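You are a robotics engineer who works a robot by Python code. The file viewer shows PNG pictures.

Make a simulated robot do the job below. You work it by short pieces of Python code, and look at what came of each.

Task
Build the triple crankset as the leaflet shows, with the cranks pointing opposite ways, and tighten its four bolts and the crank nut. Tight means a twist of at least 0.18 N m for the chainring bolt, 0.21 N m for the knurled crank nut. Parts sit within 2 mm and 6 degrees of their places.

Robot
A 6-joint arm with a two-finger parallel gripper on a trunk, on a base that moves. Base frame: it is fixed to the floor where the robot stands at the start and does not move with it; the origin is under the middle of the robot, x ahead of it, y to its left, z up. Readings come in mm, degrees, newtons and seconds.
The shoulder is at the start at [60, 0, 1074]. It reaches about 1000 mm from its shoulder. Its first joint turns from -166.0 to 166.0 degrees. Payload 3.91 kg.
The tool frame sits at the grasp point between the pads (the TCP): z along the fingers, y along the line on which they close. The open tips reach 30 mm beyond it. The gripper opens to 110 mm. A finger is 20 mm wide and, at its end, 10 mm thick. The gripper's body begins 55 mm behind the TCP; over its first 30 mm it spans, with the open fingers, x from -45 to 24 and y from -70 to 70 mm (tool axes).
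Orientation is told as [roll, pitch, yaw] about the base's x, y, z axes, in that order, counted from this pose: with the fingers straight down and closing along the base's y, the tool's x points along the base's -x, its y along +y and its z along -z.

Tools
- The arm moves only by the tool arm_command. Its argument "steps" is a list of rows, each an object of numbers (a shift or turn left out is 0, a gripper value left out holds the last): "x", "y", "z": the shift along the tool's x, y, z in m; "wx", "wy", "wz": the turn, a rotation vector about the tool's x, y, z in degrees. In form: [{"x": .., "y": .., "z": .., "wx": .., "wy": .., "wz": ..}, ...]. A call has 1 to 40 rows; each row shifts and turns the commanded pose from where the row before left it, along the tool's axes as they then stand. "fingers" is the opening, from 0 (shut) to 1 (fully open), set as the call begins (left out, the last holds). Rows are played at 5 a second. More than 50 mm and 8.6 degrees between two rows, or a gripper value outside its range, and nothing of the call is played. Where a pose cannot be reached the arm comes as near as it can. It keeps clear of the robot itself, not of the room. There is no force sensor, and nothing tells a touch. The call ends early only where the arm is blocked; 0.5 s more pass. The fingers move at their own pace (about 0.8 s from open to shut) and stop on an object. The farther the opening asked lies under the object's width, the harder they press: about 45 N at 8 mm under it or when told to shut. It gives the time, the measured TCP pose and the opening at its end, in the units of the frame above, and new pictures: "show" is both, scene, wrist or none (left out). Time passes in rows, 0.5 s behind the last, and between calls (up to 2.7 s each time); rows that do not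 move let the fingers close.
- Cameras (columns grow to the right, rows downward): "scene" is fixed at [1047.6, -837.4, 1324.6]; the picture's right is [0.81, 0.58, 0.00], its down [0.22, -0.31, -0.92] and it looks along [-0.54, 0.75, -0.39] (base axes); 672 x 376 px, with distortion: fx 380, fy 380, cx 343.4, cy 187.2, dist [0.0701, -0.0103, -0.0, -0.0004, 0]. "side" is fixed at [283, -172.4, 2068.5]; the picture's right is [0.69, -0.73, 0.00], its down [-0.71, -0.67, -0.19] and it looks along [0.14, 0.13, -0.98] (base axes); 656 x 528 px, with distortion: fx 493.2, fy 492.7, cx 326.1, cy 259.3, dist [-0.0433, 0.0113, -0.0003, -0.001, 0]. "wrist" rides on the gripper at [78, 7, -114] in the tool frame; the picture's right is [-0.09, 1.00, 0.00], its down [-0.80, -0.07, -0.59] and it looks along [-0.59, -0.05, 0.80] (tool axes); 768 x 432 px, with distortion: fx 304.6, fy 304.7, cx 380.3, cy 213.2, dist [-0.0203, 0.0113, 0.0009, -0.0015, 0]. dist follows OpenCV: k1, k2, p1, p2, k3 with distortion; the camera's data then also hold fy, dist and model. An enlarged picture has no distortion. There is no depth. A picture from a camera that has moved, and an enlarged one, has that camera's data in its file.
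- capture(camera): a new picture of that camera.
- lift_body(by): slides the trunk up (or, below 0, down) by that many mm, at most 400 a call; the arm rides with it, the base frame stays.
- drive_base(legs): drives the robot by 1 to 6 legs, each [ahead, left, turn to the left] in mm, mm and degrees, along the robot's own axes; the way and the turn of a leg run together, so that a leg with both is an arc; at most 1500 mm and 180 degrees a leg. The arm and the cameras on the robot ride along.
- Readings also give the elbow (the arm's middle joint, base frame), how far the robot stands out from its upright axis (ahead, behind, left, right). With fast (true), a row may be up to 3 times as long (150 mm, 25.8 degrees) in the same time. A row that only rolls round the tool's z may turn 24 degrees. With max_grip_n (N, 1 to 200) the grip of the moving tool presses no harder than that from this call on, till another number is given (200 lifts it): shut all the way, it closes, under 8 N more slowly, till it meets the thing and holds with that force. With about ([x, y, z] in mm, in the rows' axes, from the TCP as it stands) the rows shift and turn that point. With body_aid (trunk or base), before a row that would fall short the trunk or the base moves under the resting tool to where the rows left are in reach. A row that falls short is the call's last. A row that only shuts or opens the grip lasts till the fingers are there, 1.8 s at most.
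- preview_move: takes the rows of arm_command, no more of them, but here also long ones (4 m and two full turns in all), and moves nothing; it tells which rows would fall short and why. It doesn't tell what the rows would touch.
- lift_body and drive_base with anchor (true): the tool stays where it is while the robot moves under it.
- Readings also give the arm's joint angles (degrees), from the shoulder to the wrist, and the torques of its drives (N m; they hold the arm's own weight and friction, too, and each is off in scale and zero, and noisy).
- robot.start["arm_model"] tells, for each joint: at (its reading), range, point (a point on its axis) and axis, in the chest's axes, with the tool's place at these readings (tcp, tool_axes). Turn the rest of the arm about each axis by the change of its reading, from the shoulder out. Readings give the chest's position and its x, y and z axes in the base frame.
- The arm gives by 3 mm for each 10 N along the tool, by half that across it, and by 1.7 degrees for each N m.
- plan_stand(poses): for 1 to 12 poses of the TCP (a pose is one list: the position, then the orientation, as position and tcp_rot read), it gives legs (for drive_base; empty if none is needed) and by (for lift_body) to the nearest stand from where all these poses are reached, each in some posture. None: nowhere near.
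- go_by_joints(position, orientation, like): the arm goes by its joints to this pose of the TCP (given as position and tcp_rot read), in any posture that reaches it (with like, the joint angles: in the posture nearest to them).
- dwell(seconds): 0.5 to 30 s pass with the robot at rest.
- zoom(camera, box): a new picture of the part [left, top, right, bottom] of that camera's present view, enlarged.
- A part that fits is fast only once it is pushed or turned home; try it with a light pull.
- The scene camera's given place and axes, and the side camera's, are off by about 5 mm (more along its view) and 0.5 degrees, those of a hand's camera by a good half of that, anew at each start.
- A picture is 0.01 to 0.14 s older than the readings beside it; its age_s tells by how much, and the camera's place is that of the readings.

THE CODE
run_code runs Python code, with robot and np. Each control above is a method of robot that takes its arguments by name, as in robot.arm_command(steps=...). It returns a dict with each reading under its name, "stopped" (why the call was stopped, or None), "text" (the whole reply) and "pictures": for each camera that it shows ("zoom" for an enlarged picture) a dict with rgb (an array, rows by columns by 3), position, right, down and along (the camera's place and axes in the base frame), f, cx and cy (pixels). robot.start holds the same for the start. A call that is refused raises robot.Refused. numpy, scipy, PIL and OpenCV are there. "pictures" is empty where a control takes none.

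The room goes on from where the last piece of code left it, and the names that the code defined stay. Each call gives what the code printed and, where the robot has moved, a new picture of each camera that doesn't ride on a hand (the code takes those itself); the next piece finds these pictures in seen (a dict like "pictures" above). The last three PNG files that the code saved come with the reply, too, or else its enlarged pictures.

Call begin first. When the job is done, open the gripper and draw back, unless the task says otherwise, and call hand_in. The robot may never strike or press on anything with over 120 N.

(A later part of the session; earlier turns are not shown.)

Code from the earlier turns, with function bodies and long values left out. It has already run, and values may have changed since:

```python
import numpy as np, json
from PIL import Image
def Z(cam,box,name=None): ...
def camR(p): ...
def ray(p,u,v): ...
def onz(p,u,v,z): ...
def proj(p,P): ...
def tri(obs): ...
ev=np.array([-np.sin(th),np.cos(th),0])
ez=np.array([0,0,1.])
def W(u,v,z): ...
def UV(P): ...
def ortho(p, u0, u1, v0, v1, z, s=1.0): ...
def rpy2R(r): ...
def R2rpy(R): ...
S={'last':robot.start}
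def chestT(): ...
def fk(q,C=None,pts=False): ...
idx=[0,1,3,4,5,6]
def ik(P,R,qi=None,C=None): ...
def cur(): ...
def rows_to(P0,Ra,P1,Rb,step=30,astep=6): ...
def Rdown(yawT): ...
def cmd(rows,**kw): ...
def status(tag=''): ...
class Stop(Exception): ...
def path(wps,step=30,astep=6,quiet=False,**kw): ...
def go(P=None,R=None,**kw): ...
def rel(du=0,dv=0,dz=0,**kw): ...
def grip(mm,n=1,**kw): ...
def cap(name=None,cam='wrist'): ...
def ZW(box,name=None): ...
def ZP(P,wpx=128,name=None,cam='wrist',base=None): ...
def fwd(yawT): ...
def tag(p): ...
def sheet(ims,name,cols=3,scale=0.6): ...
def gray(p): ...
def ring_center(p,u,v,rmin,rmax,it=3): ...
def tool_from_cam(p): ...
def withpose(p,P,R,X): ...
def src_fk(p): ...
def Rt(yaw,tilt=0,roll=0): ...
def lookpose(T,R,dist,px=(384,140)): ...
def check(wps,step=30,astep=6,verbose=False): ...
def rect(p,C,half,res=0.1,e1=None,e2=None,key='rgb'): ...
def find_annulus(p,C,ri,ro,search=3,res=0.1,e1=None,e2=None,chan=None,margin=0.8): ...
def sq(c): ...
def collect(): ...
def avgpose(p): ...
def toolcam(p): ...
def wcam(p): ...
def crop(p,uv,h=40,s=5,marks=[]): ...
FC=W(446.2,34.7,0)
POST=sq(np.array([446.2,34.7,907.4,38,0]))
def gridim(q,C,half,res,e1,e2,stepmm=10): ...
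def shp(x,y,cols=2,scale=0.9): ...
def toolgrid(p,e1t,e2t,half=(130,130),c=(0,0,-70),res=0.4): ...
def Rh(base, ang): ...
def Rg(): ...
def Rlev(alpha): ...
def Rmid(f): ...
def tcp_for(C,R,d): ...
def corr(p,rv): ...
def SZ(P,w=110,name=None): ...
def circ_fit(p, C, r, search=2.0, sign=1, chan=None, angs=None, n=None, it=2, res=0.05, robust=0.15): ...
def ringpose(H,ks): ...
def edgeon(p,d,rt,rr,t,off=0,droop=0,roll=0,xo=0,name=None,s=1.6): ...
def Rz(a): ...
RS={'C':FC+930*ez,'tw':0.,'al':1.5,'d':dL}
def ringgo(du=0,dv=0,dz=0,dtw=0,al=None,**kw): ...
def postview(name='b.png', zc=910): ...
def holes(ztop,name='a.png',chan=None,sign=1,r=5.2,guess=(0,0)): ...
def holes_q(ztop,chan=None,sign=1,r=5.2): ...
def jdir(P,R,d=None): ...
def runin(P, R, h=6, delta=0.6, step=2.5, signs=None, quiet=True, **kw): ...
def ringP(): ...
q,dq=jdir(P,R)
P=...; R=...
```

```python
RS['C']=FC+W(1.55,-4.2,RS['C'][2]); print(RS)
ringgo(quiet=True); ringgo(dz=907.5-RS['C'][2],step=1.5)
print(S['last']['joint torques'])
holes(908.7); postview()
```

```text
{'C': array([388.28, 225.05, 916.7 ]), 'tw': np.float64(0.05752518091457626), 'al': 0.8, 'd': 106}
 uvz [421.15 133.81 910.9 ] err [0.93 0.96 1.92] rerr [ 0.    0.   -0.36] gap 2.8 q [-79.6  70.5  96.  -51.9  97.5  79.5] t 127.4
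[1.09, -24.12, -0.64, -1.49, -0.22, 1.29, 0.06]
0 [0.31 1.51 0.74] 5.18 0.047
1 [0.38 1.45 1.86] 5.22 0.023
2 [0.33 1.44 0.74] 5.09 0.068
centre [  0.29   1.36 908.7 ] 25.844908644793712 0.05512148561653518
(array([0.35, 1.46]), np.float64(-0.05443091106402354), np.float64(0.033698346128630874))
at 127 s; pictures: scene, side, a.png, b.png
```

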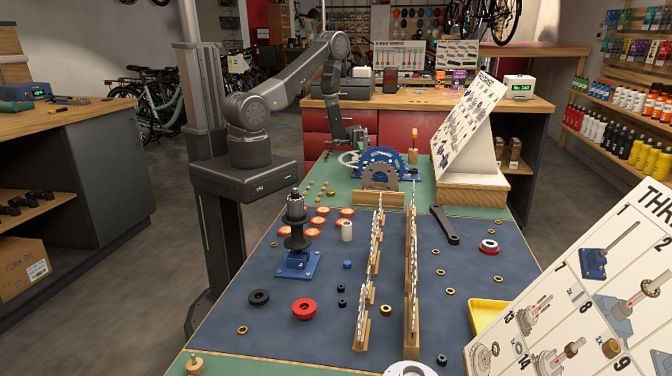

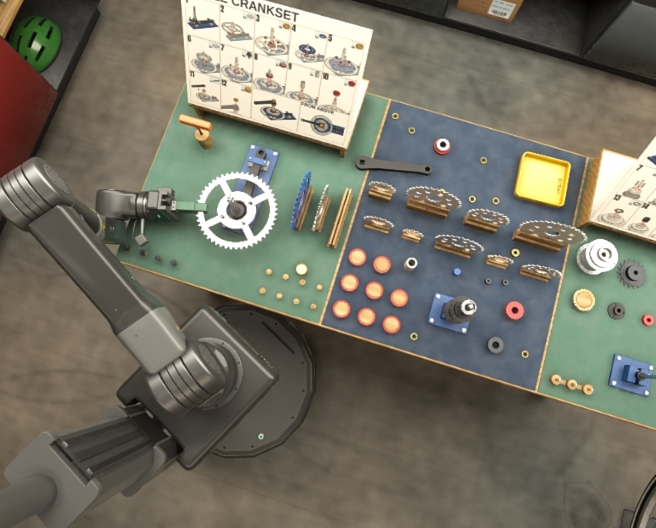

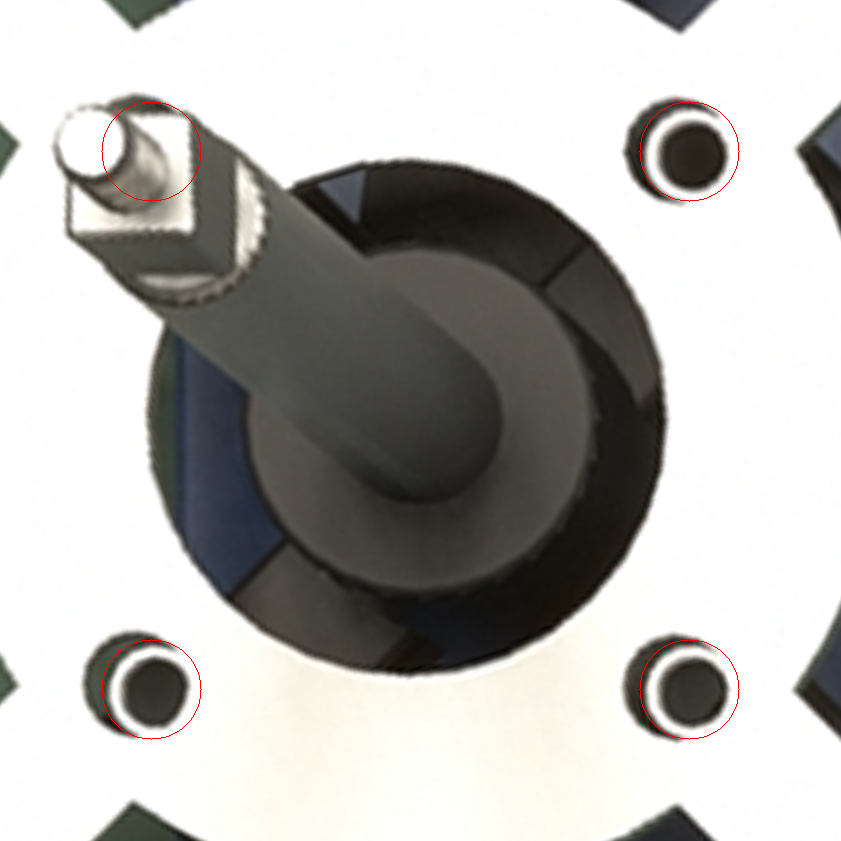

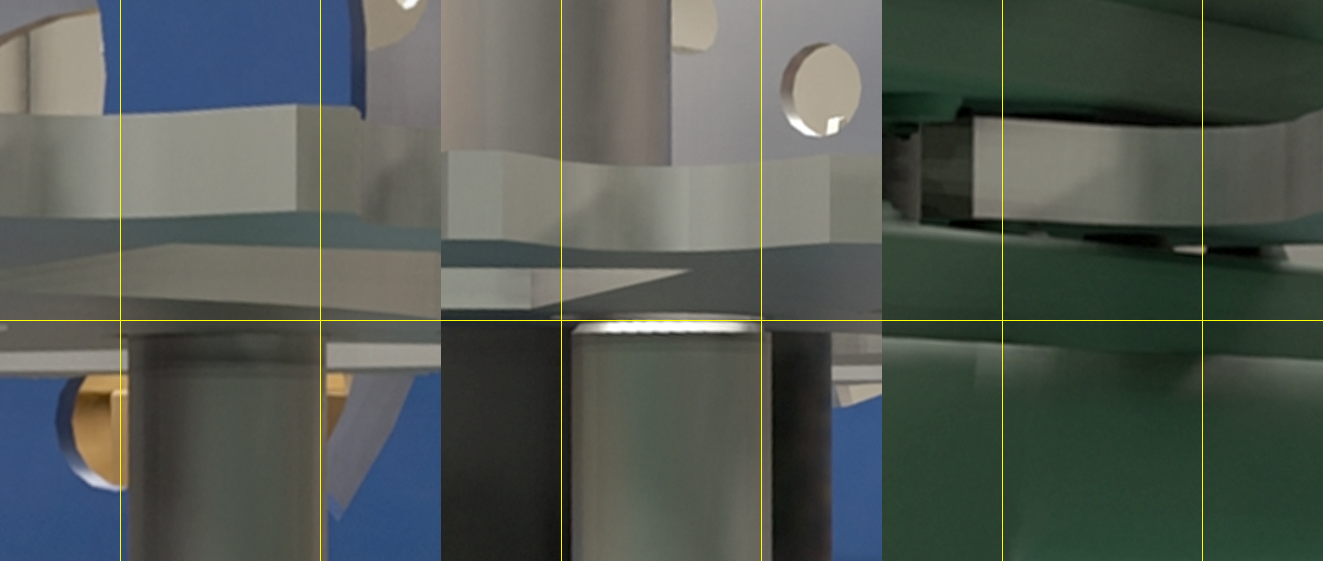

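```python
ringgo(0,-1.5,0,step=0.5); ringgo(dz=-1,step=0.5)
print(S['last']['joint torques'])
holes(908.0); postview()
```

```text
uvz [421.61 131.58 910.7 ] err [1.39 0.23 1.72] rerr [ 0.   -0.   -0.16] gap 2.8 q [-79.5  70.5  96.3 -52.1  97.3  79.7] t 128.6
 uvz [421.56 131.93 909.8 ] err [1.35 0.58 1.82] rerr [-0.1  -0.03 -0.16] gap 2.8 q [-79.5  70.5  96.4 -52.1  97.2  79.8] t 129.4
[0.56, -23.62, -0.51, -0.59, -0.06, 0.93, 0.12]
0 [ 1.17 -0.17  0.04] 4.54 0.193
1 [ 0.96 -0.12  1.16] 4.62 0.176
2 [ 1.12 -0.3   0.04] 4.57 0.23
centre [  0.26  -0.44 908.  ] 25.838038634197382 0.049973211428266495
(array([ 1.08, -0.19]), np.float64(0.02082463869291157), np.float64(0.1139700739181535))
at 129 s; pictures: scene, side, a.png, b.png
```

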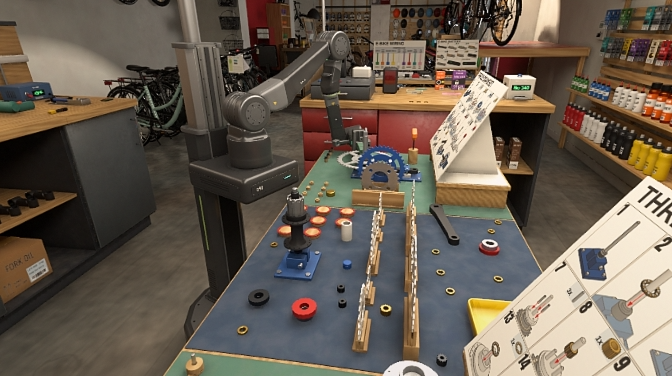

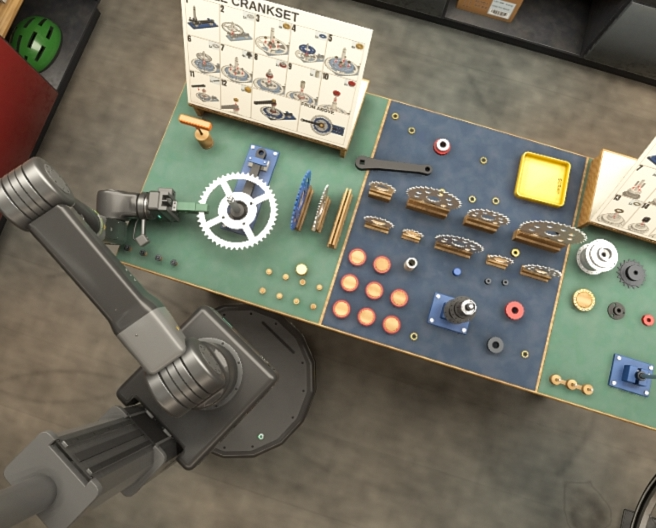

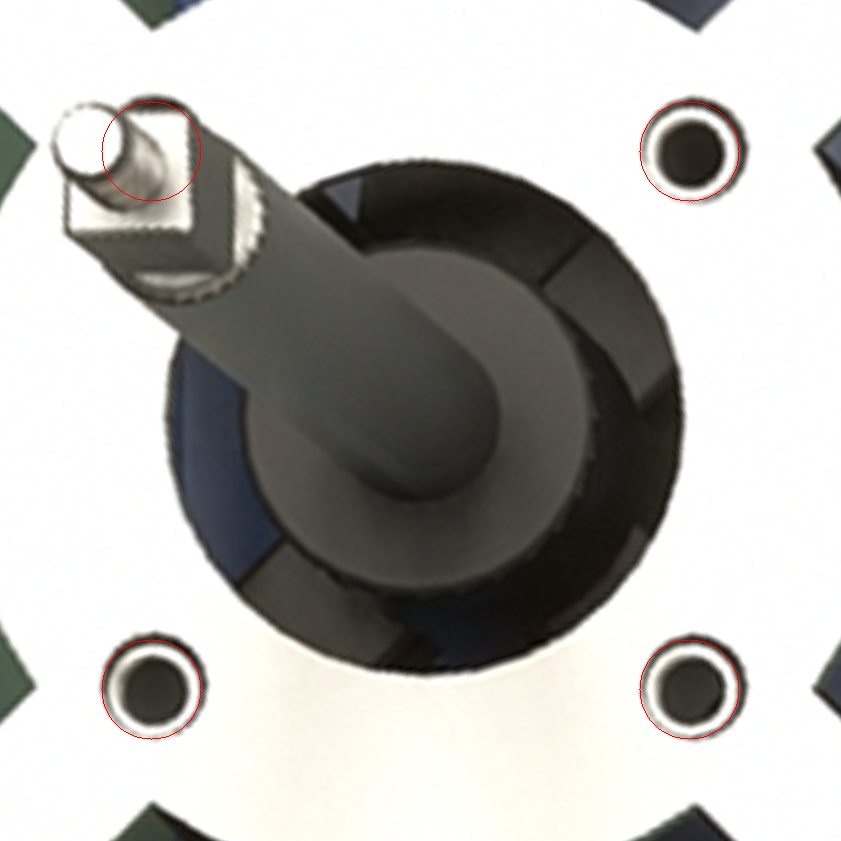

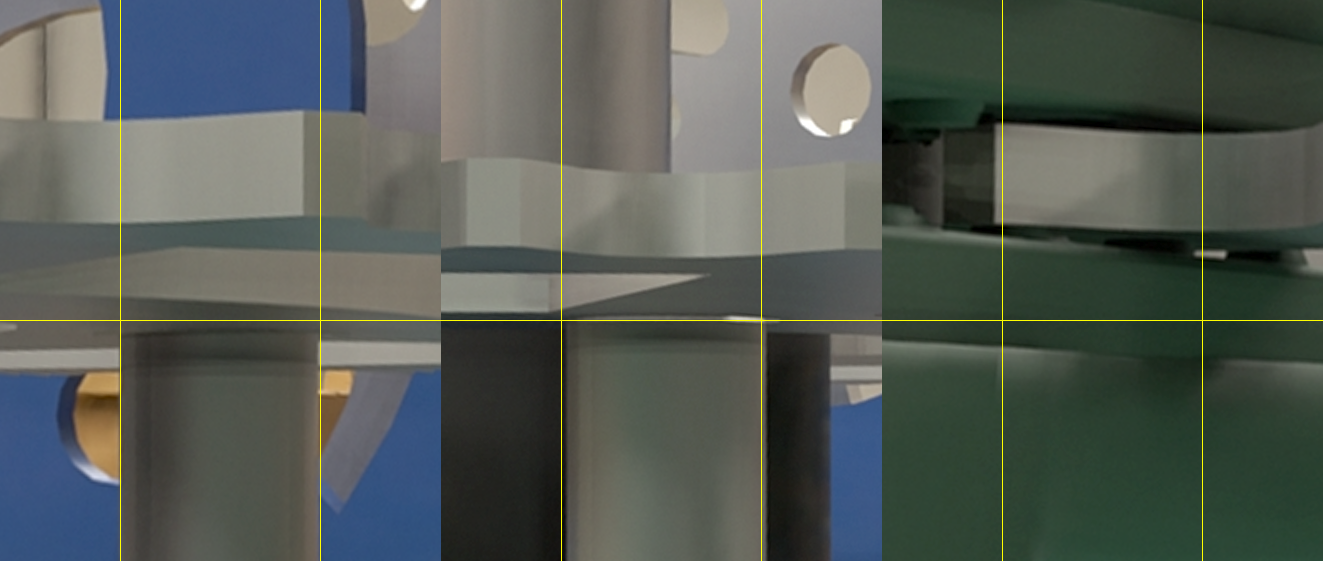

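```python
def centre(ztop,chan=None,sign=1):
    p=SZ(FC+912*ez,110); C,rr,e,pts=circ_fit(p,FC+ztop*ez,26,search=3,chan=chan,sign=sign); return UV(C-FC)[:2]
print(centre(910.3))
for i in range(3):
    ringgo(0.15,0.35,0); print(centre(910.3),S['last']['joint torques'])
holes(910.3); postview()
```

```text
[-0.27 -1.05]
 uvz [422.05 132.25 909.5 ] err [1.69 0.55 1.52] rerr [-0.1  -0.03 -0.36] gap 2.8 q [-79.5  70.6  96.1 -52.   97.4  79.7] t 129.9
[-0.22 -0.93] [1.15, -22.83, -0.66, -1.22, -0.09, 0.97, 0.04]
 uvz [421.92 132.2  909.5 ] err [1.4  0.15 1.52] rerr [-0.19 -0.05 -0.36] gap 2.8 q [-79.5  70.7  96.1 -52.   97.4  79.7] t 130.2
[-0.23 -0.94] [0.8, -22.87, -0.62, -0.76, -0.2, 0.84, 0.07]
 uvz [421.42 133.01 908.7 ] err [0.76 0.61 0.72] rerr [ 0.07  0.12 -0.46] gap 2.8 q [-79.5  70.7  95.9 -51.9  97.3  79.6] t 130.7
[-0.19 -0.4 ] [0.69, -23.96, -0.53, -0.96, -0.27, 0.98, 0.05]
0 [0.36 0.37 2.34] 4.64 0.171
1 [ 0.31 -0.03  3.46] 4.89 0.115
2 [0.17 0.31 2.34] 4.53 0.195
centre [ -0.19  -0.4  910.3 ] 25.762386201000286 0.0519075223301666
(array([0.27, 0.22]), np.float64(0.05063564169069502), np.float64(0.2307075842472628))
at 131 s; pictures: scene, side, a.png, b.png
```

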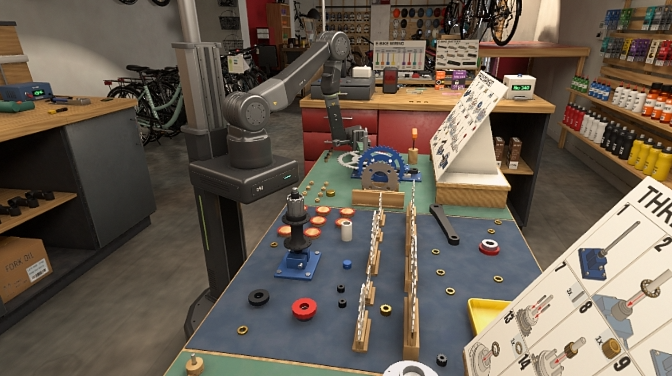

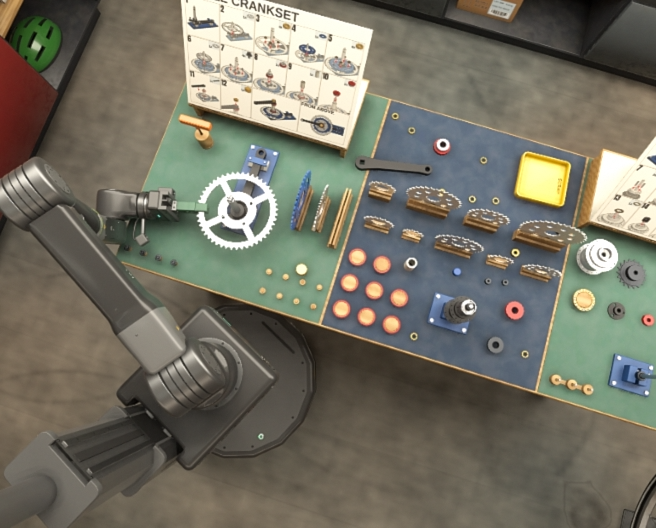

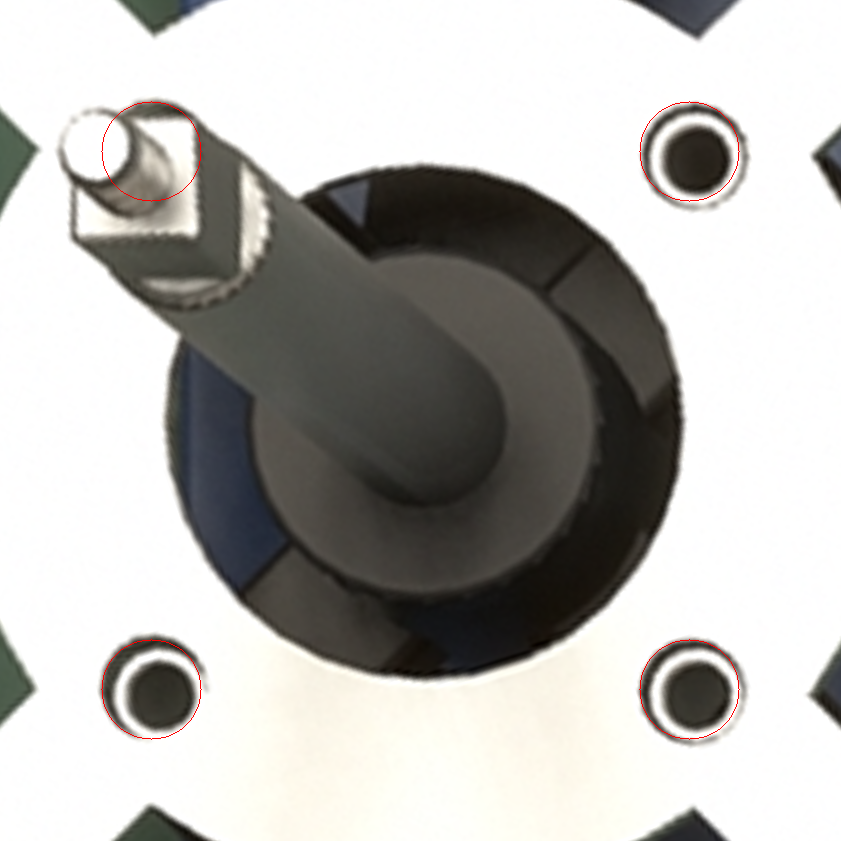

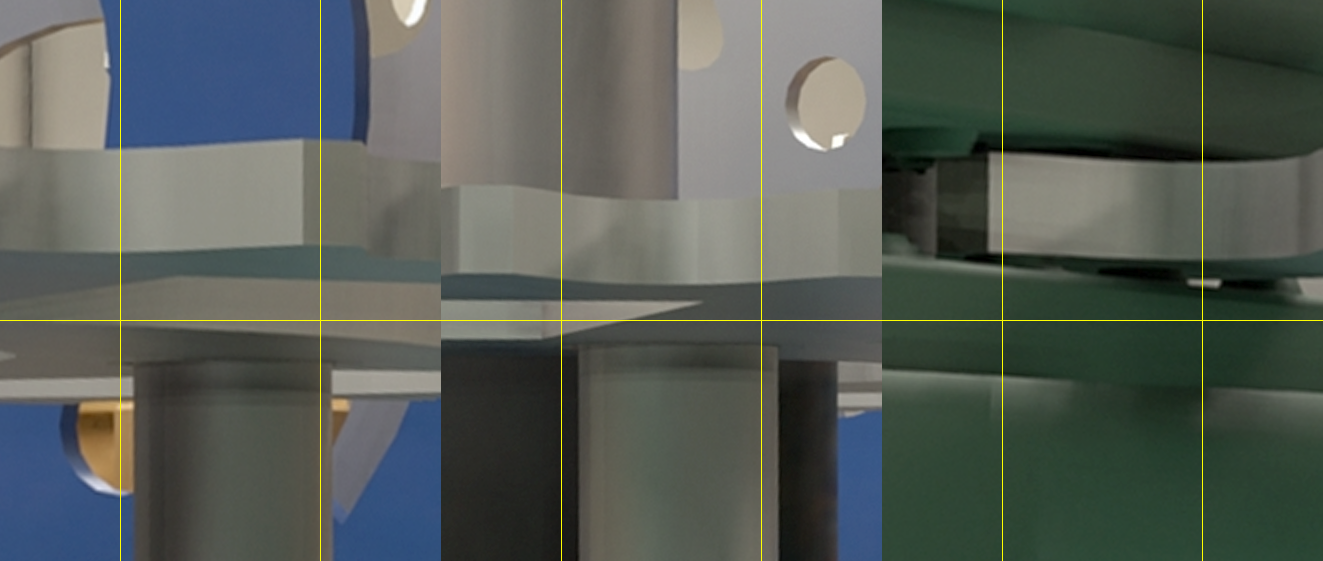

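```python
ringgo(dz=901-RS['C'][2],al=3.0,step=1.0,astep=0.5); print(S['last']['joint torques'])
for g in (7,11,16,22,30,40): grip(g)
p=tag(ZW([200,0,560,202],'a.png'))
SZ(FC+900*ez,110,'b.png');
```

```text
uvz [420.84 132.96 908.  ] err [0.14 0.69 1.45] rerr [ 0.05  0.22 -0.36] gap 2.8 q [-79.6  69.9  96.3 -51.6  95.5  79.2] t 132.1
[0.26, -24.16, -0.54, -2.28, -0.61, 0.91, 0.08]
gap 7.1
gap 11.5
gap 15.5
gap 21.7
gap 29.5
gap 39.8
at 137 s; pictures: scene, side, a.png, b.png
```

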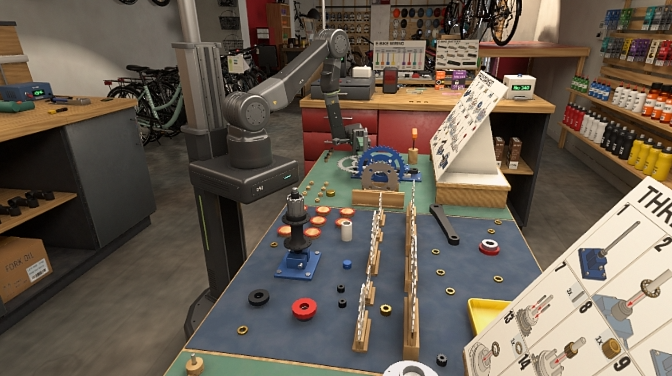

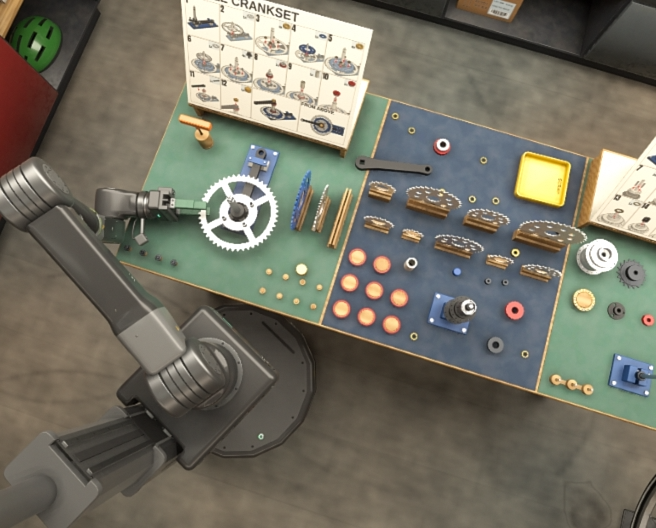

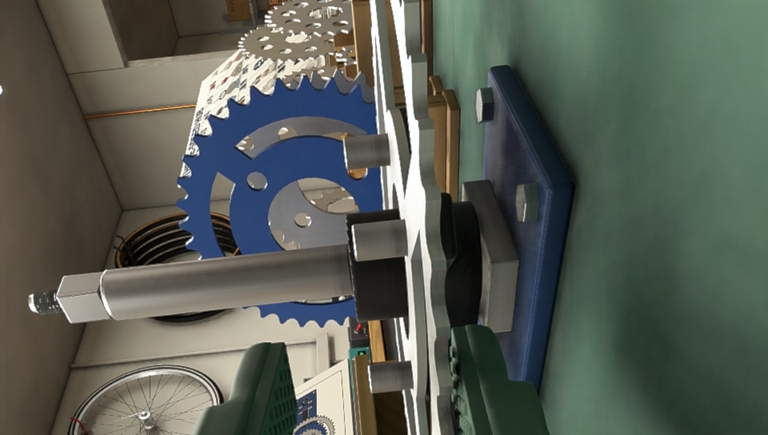

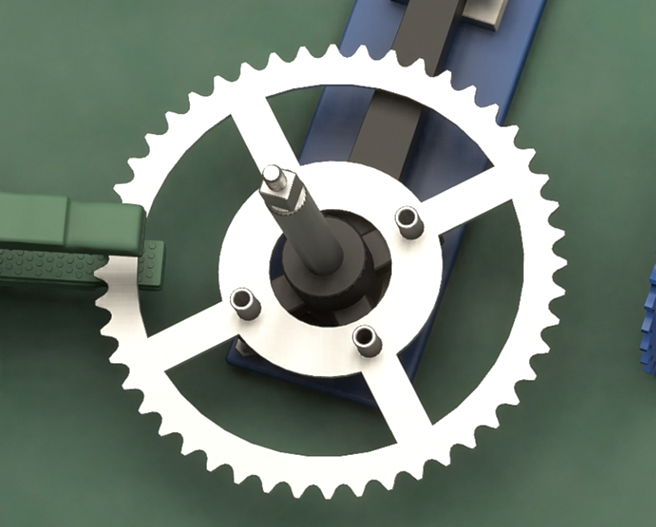

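```python
grip(46)
go(S['P']-40*S['R'][:,2],step=10)
def postview2(name='b.png',zc=898,hh=16,ks=(0,1,3)):
    ims=[];b=cap()
    for k in ks:
        p=tag(ZP(POST[k]-8*ez,128,base=b)); q=wcam(p); d=POST[k]-q['position']; d[2]=0; d/=np.linalg.norm(d); e1=np.cross(d,ez)
        C=POST[k].copy(); C[2]=zc; ims.append(gridim(q,C,(12,hh),0.055,e1,-ez,2))
    im=np.hstack(ims); Image.fromarray((255*(im/255.)**0.8).astype(np.uint8)).save(name)
postview2(); p=tag(ZW([230,0,590,202],'a.png'))
```

```text
gap 45.7
 uvz [409.37 170.59 909.1 ] err [-0.95 -0.26  0.46] rerr [ 0.39  0.1  -0.26] gap 45.7 q [-83.6  70.1  92.1 -47.9  98.5  77. ] t 139.2
at 139 s; pictures: scene, side, b.png, a.png
```

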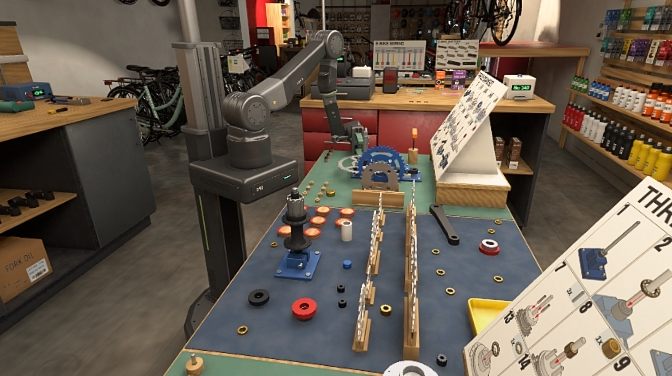

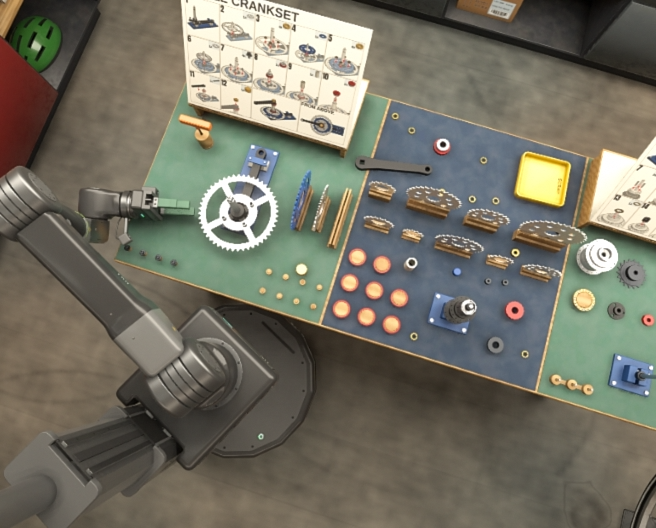

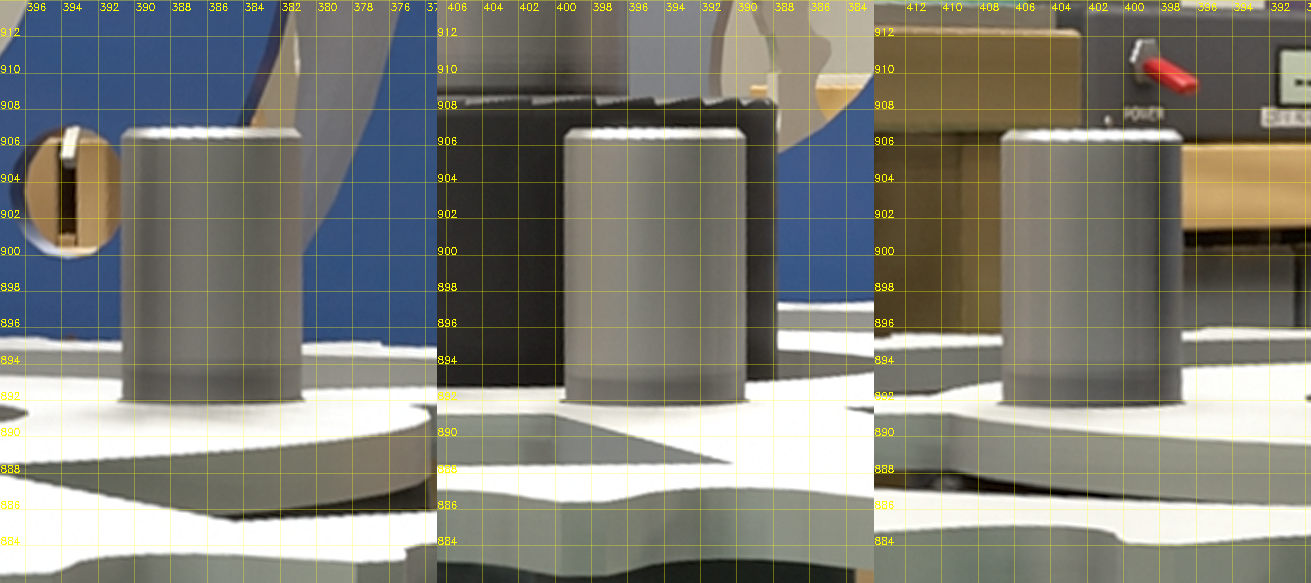

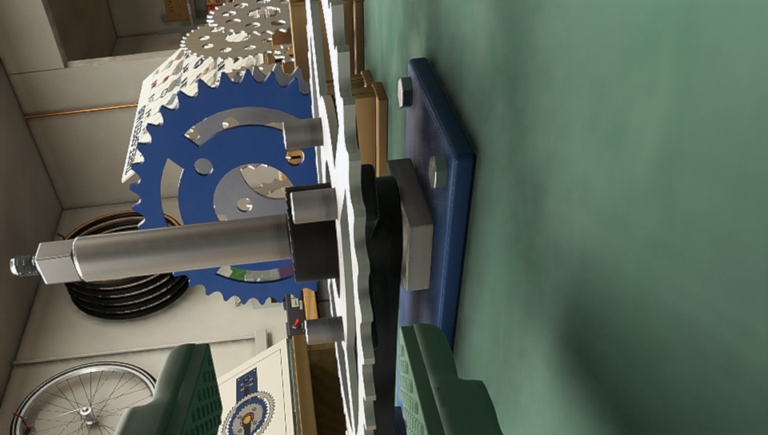

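```python
path([(S['P']+60*ez,None),(W(400,170,1090),Rmid(0.5)),(W(400,100,1150),Rt(0))],step=20,astep=6)
go(W(400,-100,1180),Rt(0))
Z('side',[230,270,560,528],'a.png')
Z('scene',[150,130,400,376],'b.png');
```

```text
uvz [ 401.07   97.99 1149.5 ] err [ 1.07 -2.01 -0.5 ] rerr [ 0.1 -0.2 -0.4] gap 45.7 q [-56.   10.7  95.7   0.1  73.2  30.1] t 144.0
 uvz [ 401.1  -102.63 1180.9 ] err [ 1.1  -2.63  0.9 ] rerr [ 0.5 -0.2 -0.3] gap 45.7 q [-24.2   7.3  94.2   0.4  78.4  -1.7] t 145.9
at 146 s; pictures: scene, side, a.png, b.png
```

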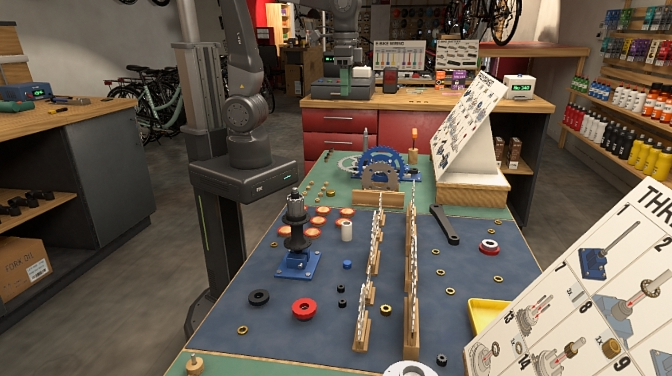

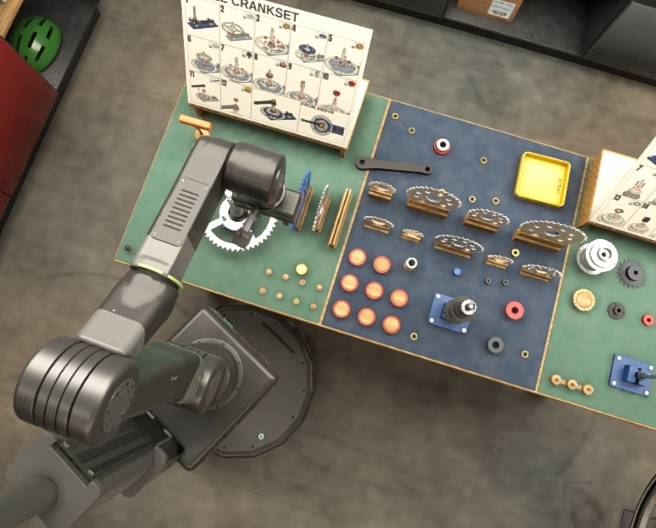

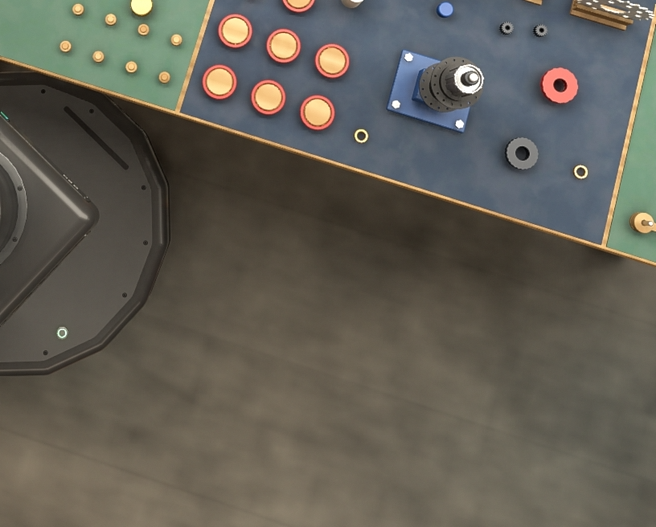

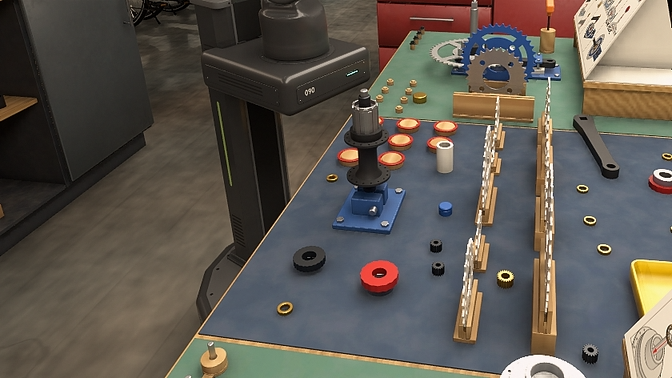

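```python
SPC={'A':(832,-270),'B':(806,-323),'C':(781,-527),'D':(668,-523),'E':(682,-583),'F':(665,-443),'G':(283,-472),'H':(322,-745)}
check([(W(283,-472,1150),Rt(-30)),(W(283,-472,980),None),(W(283,-472,880),None),(W(322,-745,1100),Rt(-60)),(W(322,-745,880),None),(W(665,-443,1100),Rt(0)),(W(665,-443,880),None),(W(668,-523,880),None)])
go(W(330,-400,1150),Rt(-20))
pG=tag(cap('a.png'))
go(W(600,-480,1130),Rt(0))
pF=tag(cap('b.png')); pF2=tag(ZP(W(640,-480,900),300,'c.png'))
```

```text
ok  [ 283. -472. 1150.] q [ 29.  27.  75.  -0.  78. -25.] maxstep 9 wrist [ 283. -472. 1355.] elb [ 141. -155. 1479.]
ok  [ 283. -472.  980.] q [ 29.  39.  87.  -0.  54. -25.] maxstep 8 wrist [ 283. -472. 1185.] elb [ 187. -221. 1438.]
ok  [ 283. -472.  880.] q [ 29.  50.  89.  -0.  41. -25.] maxstep 7 wrist [ 283. -472. 1085.] elb [ 223. -272. 1390.]
BAD [ 322. -745. 1100.] q [ 38.  80. -15.  -0. 115.  -5.] maxstep 42 wrist [ 322. -745. 1305.] elb [ 231. -403. 1200.]
ok  [ 322. -745.  880.] q [38. 80. 19. -0. 80. -5.] maxstep 22 wrist [ 322. -745. 1085.] elb [ 232. -404. 1195.]
ok  [ 665. -443. 1100.] q [  3.  66.  14.  -0. 100. -29.] maxstep 9 wrist [ 665. -443. 1305.] elb [ 379. -210. 1295.]
ok  [ 665. -443.  880.] q [  3.  75.  30.  -0.  74. -29.] maxstep 8 wrist [ 665. -443. 1085.] elb [ 406. -225. 1231.]
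ok  [ 668. -523.  880.] q [  8.  88.   4.  -0.  89. -34.] maxstep 16 wrist [ 668. -523. 1085.] elb [ 407. -268. 1143.]
 uvz [ 328.54 -401.61 1148.  ] err [-1.46 -1.61 -2.  ] rerr [ 0.2   0.25 -0.3 ] gap 45.7 q [ 19.4  23.2  80.7  -0.1  76.3 -25.4] t 149.2
 uvz [ 600.47 -482.26 1130.3 ] err [ 0.47 -2.26  0.3 ] rerr [ 0.4  0.1 -0.3] gap 45.7 q [  8.4  59.3  23.    0.2  98.1 -34.3] t 151.9
at 152 s; pictures: scene, side, a.png, b.png, c.png
```

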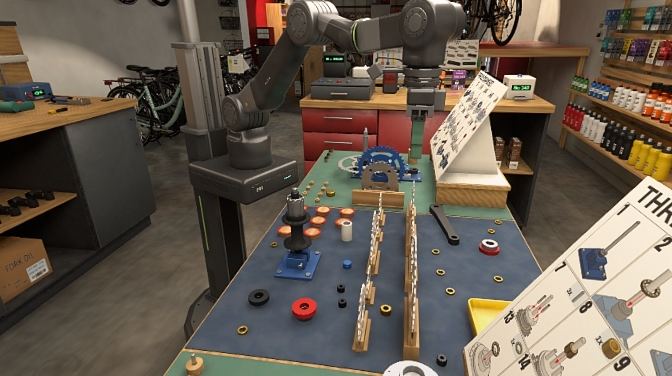

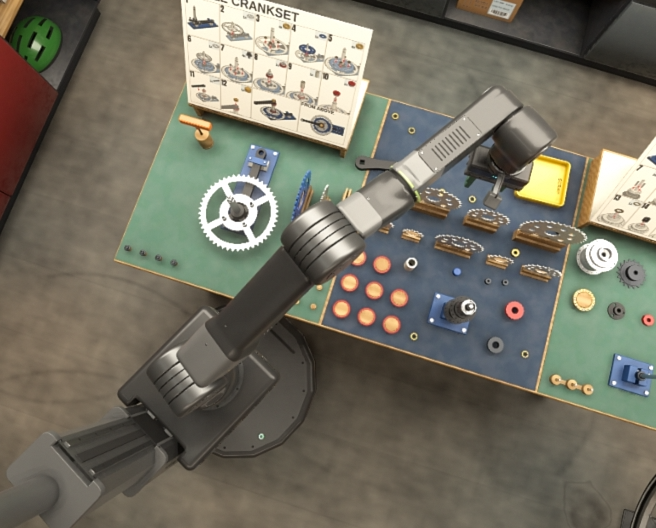

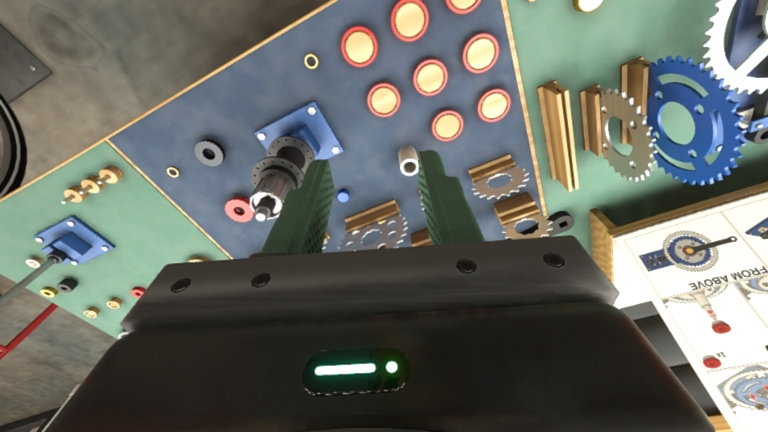

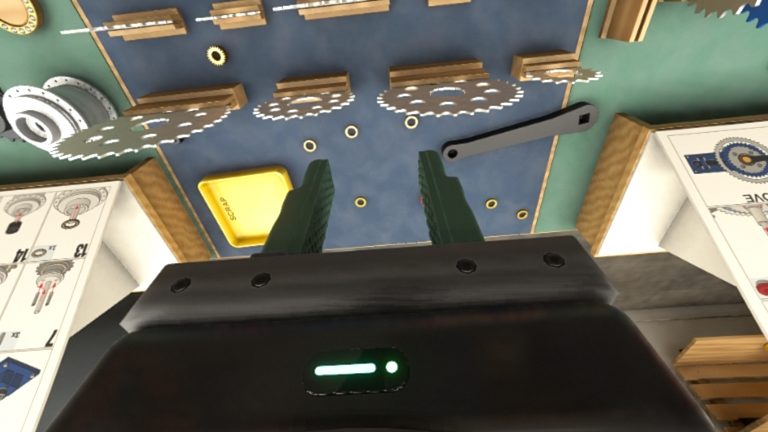

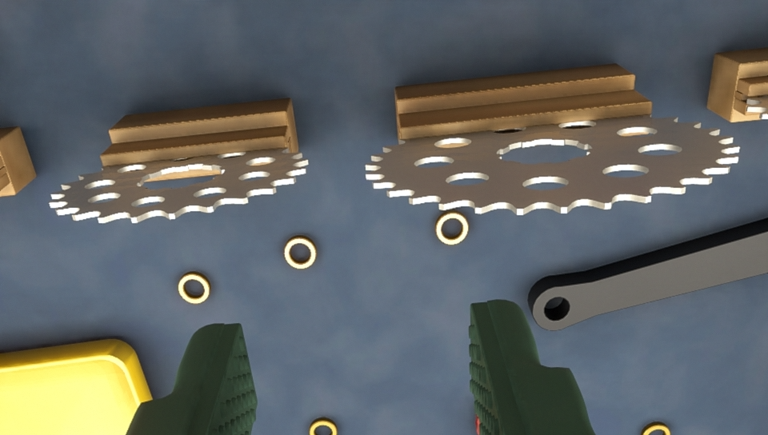

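```python
q=wcam(pF2); Image.fromarray(gridim(q,W(608,-480,920),(150,80),0.3,-ev,-ez,10)).save('c.png')
grip(34)
path([(W(330,-430,1130),Rt(-35)),(W(283,-472,1080),None)])
go(W(283,-472,960))
g1=tag(ZP(W(283,-472,854),128,'a.png'))
go(W(283,-472,910))
g2=tag(ZP(W(283,-472,854),128,'b.png'))
for p in (g1,g2):
    q=wcam(p); C,sc=find_annulus(q,W(283,-472,854.3),5.6,7.8,search=8); print(UV(C),sc)
    print([ (UV(c[0]),round(c[1],2),round(c[2],3)) for c in (circ_fit(q,C,7.8,1.2,-1),circ_fit(q,C,5.5,1.2,1))])
```

```text
gap 33.8
 uvz [ 281.31 -471.77 1078.7 ] err [-1.69  0.23 -1.3 ] rerr [ 0.3  -0.09  0.1 ] gap 33.8 q [ 29.1  31.4  80.8   0.1  68.  -20.5] t 155.5
 uvz [ 280.59 -471.42  957.3 ] err [-2.41  0.58 -2.7 ] rerr [ 0.48  0.16 -0.1 ] gap 33.8 q [ 29.2  41.4  87.6   0.1  51.1 -20.5] t 156.8
 uvz [ 282.88 -471.54  907.2 ] err [-0.12  0.46 -2.8 ] rerr [ 0.34  0.13 -0.1 ] gap 33.8 q [ 29.   46.7  88.9   0.1  44.5 -20.3] t 157.8
[ 283.56 -468.74  854.3 ] 0.8289097547531128
[(array([ 283.63, -468.81,  854.3 ]), np.float64(7.99), 0.0), (array([ 283.63, -468.82,  854.3 ]), np.float64(5.85), 0.0)]
[ 284.15 -468.48  854.3 ] 0.8209642171859741
[(array([ 284.22, -468.4 ,  854.3 ]), np.float64(7.96), 0.001), (array([ 284.22, -468.4 ,  854.3 ]), np.float64(5.84), 0.002)]
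at 158 s; pictures: scene, side, c.png, a.png, b.png
```

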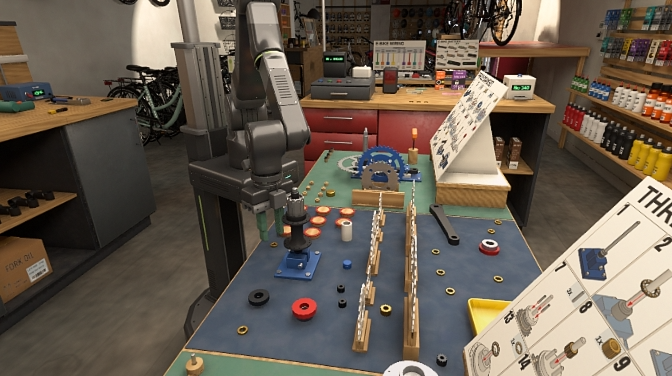

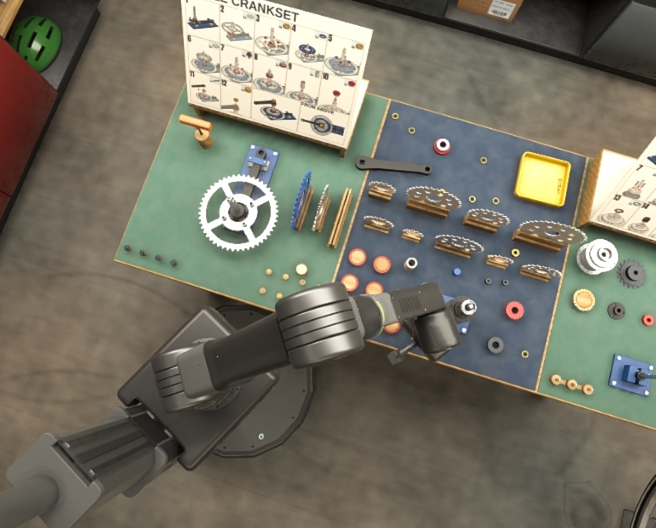

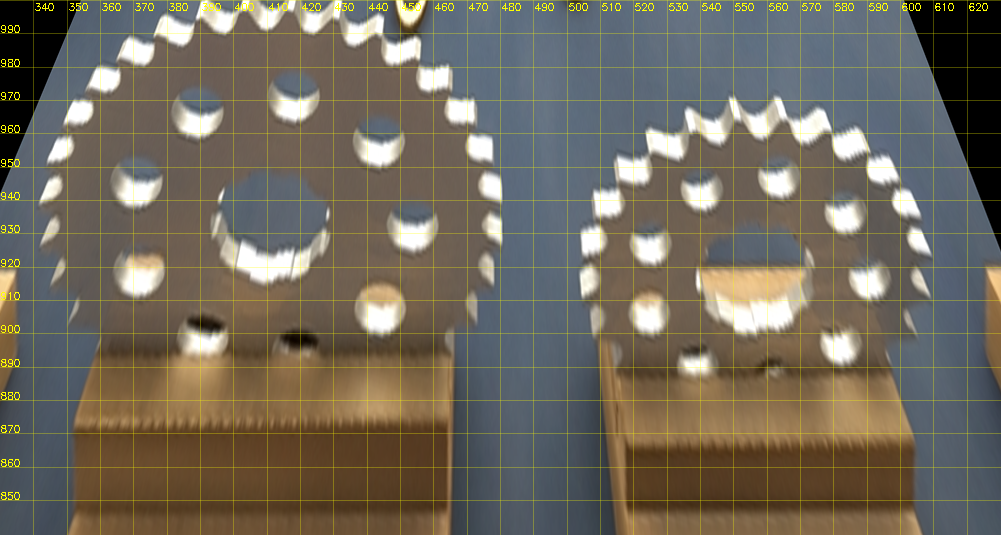

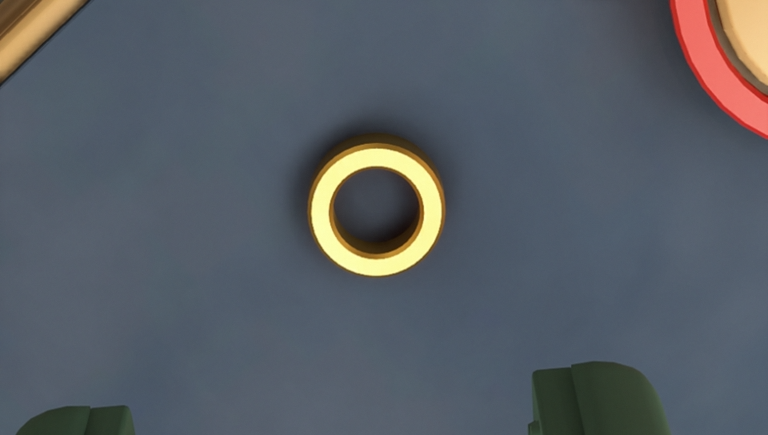

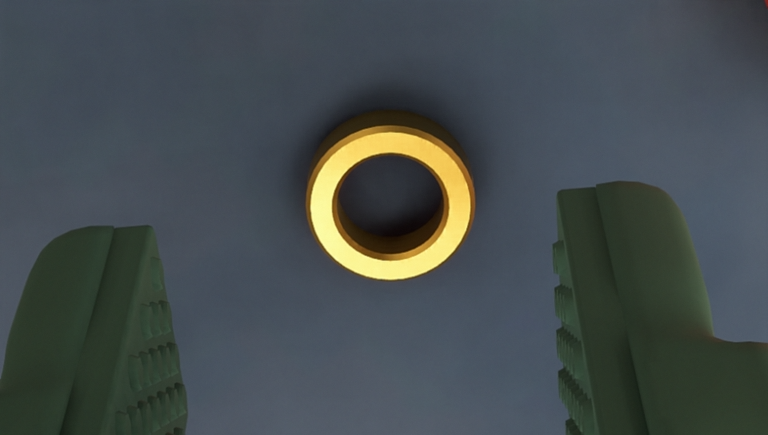

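```python
def circ_tool(q,C,r,search,sign,chan=None,angs=None,it=2,n=None):
    # circle in a plane square to n (tool frame, default tool z)
    global ev
    sv=ev; ev=np.array([0,1.,0])
    try: return circ_fit(q,C,r,search,sign,chan=chan,angs=angs,n=np.array([0,0,1.]) if n is None else n,it=it,res=0.03)
    finally: ev=sv
ex=np.array([1.,0,0]);ey=np.array([0,1.,0])
def ZT(Pt,w=128,name=None):
    b=dict(f=304.6,fy=304.7,cx=380.3,cy=213.2,dist=np.array([-0.0203,0.0113,0.0009,-0.0015,0])); u,v=proj(toolcam(b),Pt)[0]; h=w*9/16
    l=int(round(np.clip(u-w/2,0,768-w))); t=int(round(np.clip(v-h/2,0,432-h)))
    return tag(ZW([l,t,l+w,t+int(round(h))],name))
def spacer_tool(G,search=5,name=None,p=None,angs=None):
    p=ZT(G,128,name) if p is None else p; q=toolcam(p)
    C,sc=find_annulus(q,G,5.85,8.0,search=search,e1=ex,e2=ey,margin=0.6)
    Co,ro,eo,_=circ_tool(q,C,8.0,0.6,-1,angs=angs); Ci,ri,ei,_=circ_tool(q,C,5.85,0.6,1,angs=angs)
    C=(Co+Ci)/2; k=13.83/(ro+ri); Cd=q['position']+(C-q['position'])*k
    return C,Cd,round(sc,2),round(ro,3),round(ri,3),p
def toTool(P): Pc,Rc=cur(); return Rc.T@(P-Pc)
def shift_tool(d,**kw): return go(S['P']+S['R']@np.array(d,float),**kw)
r_=spacer_tool(toTool(W(284,-468.5,854.3))); print(r_[:5])
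shift_tool([r_[1][0],r_[1][1],r_[1][2]-32],step=8)
zt=32
for i in range(6):
    r_=spacer_tool(np.array([0,0,zt])); print(r_[:5],S['last']['joint torques']); zt=r_[1][2]
    if i<5: rel(dz=-(3 if i==0 else 1.2)); zt-=(3 if i==0 else 1.2)
ZT([0,0,26],128,'a.png');
```

```text
(array([-1.21,  2.32, 52.91]), array([-0.68,  2.37, 51.81]), 0.94, np.float64(8.036), np.float64(5.885))
 uvz [ 284.92 -470.09  889.7 ] err [ 0.01  0.36 -0.49] rerr [ 0.42  0.07 -0.1 ] gap 33.8 q [ 28.9  48.7  89.1   0.1  42.4 -20.2] t 158.9
(array([ 0.99,  1.44, 32.  ]), array([-0.02,  1.34, 33.9 ]), 0.92, np.float64(7.884), np.float64(5.769)) [0.49, -22.18, -0.69, -5.37, -0.44, -0.16, 0.1]
 uvz [ 282.47 -471.45  885.1 ] err [-2.44 -1.   -2.09] rerr [ 0.42  0.07 -0.1 ] gap 33.8 q [ 29.   49.1  89.2   0.1  41.9 -20.3] t 159.5
(array([-0.82,  2.37, 30.9 ]), array([-0.36,  2.41, 30.07]), 0.94, np.float64(8.026), np.float64(5.883)) [0.7, -21.79, -0.6, -5.36, -0.44, -0.21, 0.08]
 uvz [ 282.79 -471.27  884.2 ] err [-2.13 -0.81 -1.79] rerr [ 0.34  0.13 -0.1 ] gap 33.8 q [ 29.   49.2  89.3   0.1  41.7 -20.3] t 160.1
(array([-0.54,  1.73, 28.87]), array([-0.71,  1.72, 29.16]), 0.95, np.float64(7.965), np.float64(5.837)) [0.27, -21.63, -0.55, -5.15, -0.45, -0.2, 0.15]
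 uvz [ 282.96 -471.36  884.3 ] err [-1.95 -0.9  -0.49] rerr [ 0.34  0.13 -0.1 ] gap 33.8 q [ 29.   49.2  89.2   0.1  41.7 -20.3] t 160.4
(array([ 0.05,  1.76, 27.96]), array([-0.64,  1.69, 29.2 ]), 0.92, np.float64(7.91), np.float64(5.801)) [0.07, -21.3, -0.55, -5.6, -0.41, -0.05, 0.17]
 uvz [ 283.75 -468.85  881.2 ] err [-1.16  1.61 -2.39] rerr [ 0.34  0.13 -0.1 ] gap 33.8 q [ 28.9  49.5  89.2   0.1  41.4 -20.2] t 161.1
(array([-0.7 ,  1.04, 28.  ]), array([-0.02,  1.11, 26.79]), 0.94, np.float64(8.048), np.float64(5.9)) [0.16, -21.63, -0.57, -5.3, -0.44, -0.21, 0.15]
 uvz [ 284.48 -469.87  881.  ] err [-0.44  0.58 -1.39] rerr [ 0.34  0.13 -0.1 ] gap 33.8 q [ 28.9  49.6  89.2   0.1  41.3 -20.1] t 161.5
(array([ 0.29,  0.95, 25.59]), array([ 0.27,  0.95, 25.64]), 0.95, np.float64(7.975), np.float64(5.851)) [0.24, -21.81, -0.56, -5.56, -0.43, -0.17, 0.14]
at 162 s; pictures: scene, side, a.png
```

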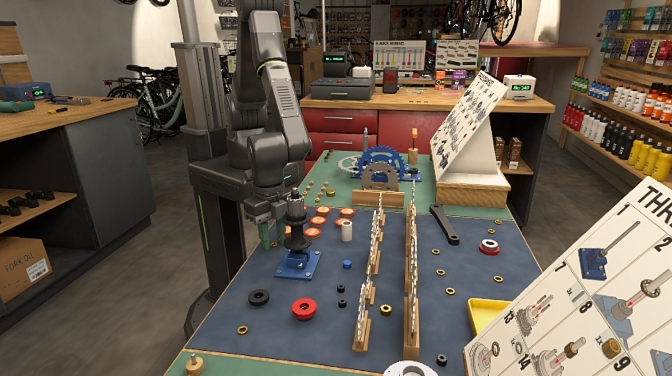

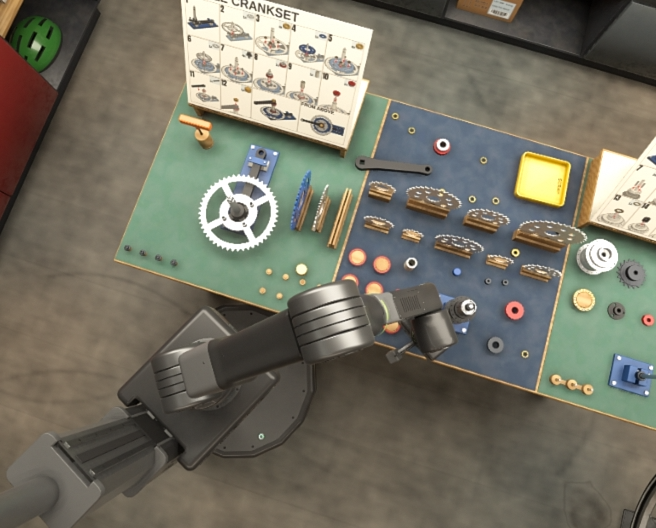

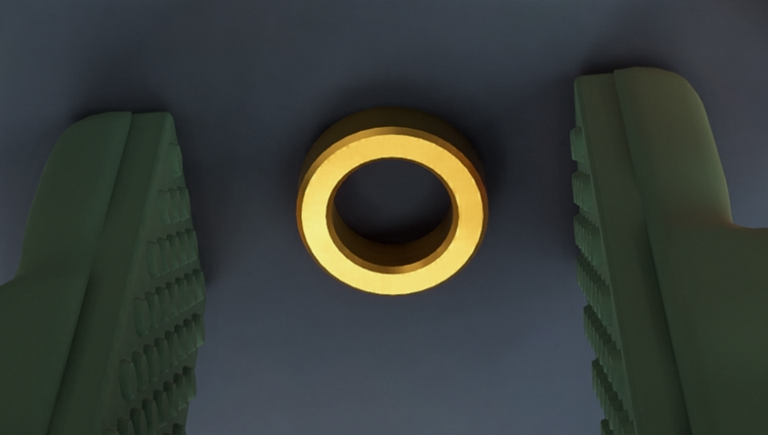

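```python
for i in range(2):
    rel(dz=-1.2); r_=spacer_tool(np.array([0,0.9,25.5])); print(r_[:5],S['last']['joint torques'])
```

```text
uvz [ 284.03 -470.1   880.6 ] err [-0.89  0.36 -0.59] rerr [ 0.34  0.13 -0.1 ] gap 33.8 q [ 28.9  49.7  89.2   0.1  41.3 -20.2] t 161.9
(array([-0.17,  1.49, 25.5 ]), array([ 0.12,  1.52, 24.99]), 0.95, np.float64(8.007), np.float64(5.874)) [0.73, -21.76, -0.63, -5.04, -0.44, -0.23, 0.09]
 uvz [ 284.03 -470.1   880.5 ] err [-0.89  0.36  0.51] rerr [ 0.06  0.08 -0.1 ] gap 33.7 q [ 28.9  49.7  89.2  -0.1  41.1 -20.1] t 162.3
(array([-0.21,  1.52, 25.5 ]), array([ 0.11,  1.55, 24.93]), 0.97, np.float64(8.011), np.float64(5.876)) [0.58, -18.93, -0.56, -5.09, -0.32, -0.32, 0.16]
at 162 s; pictures: scene, side, 336_zoom.png, 338_zoom.png
```

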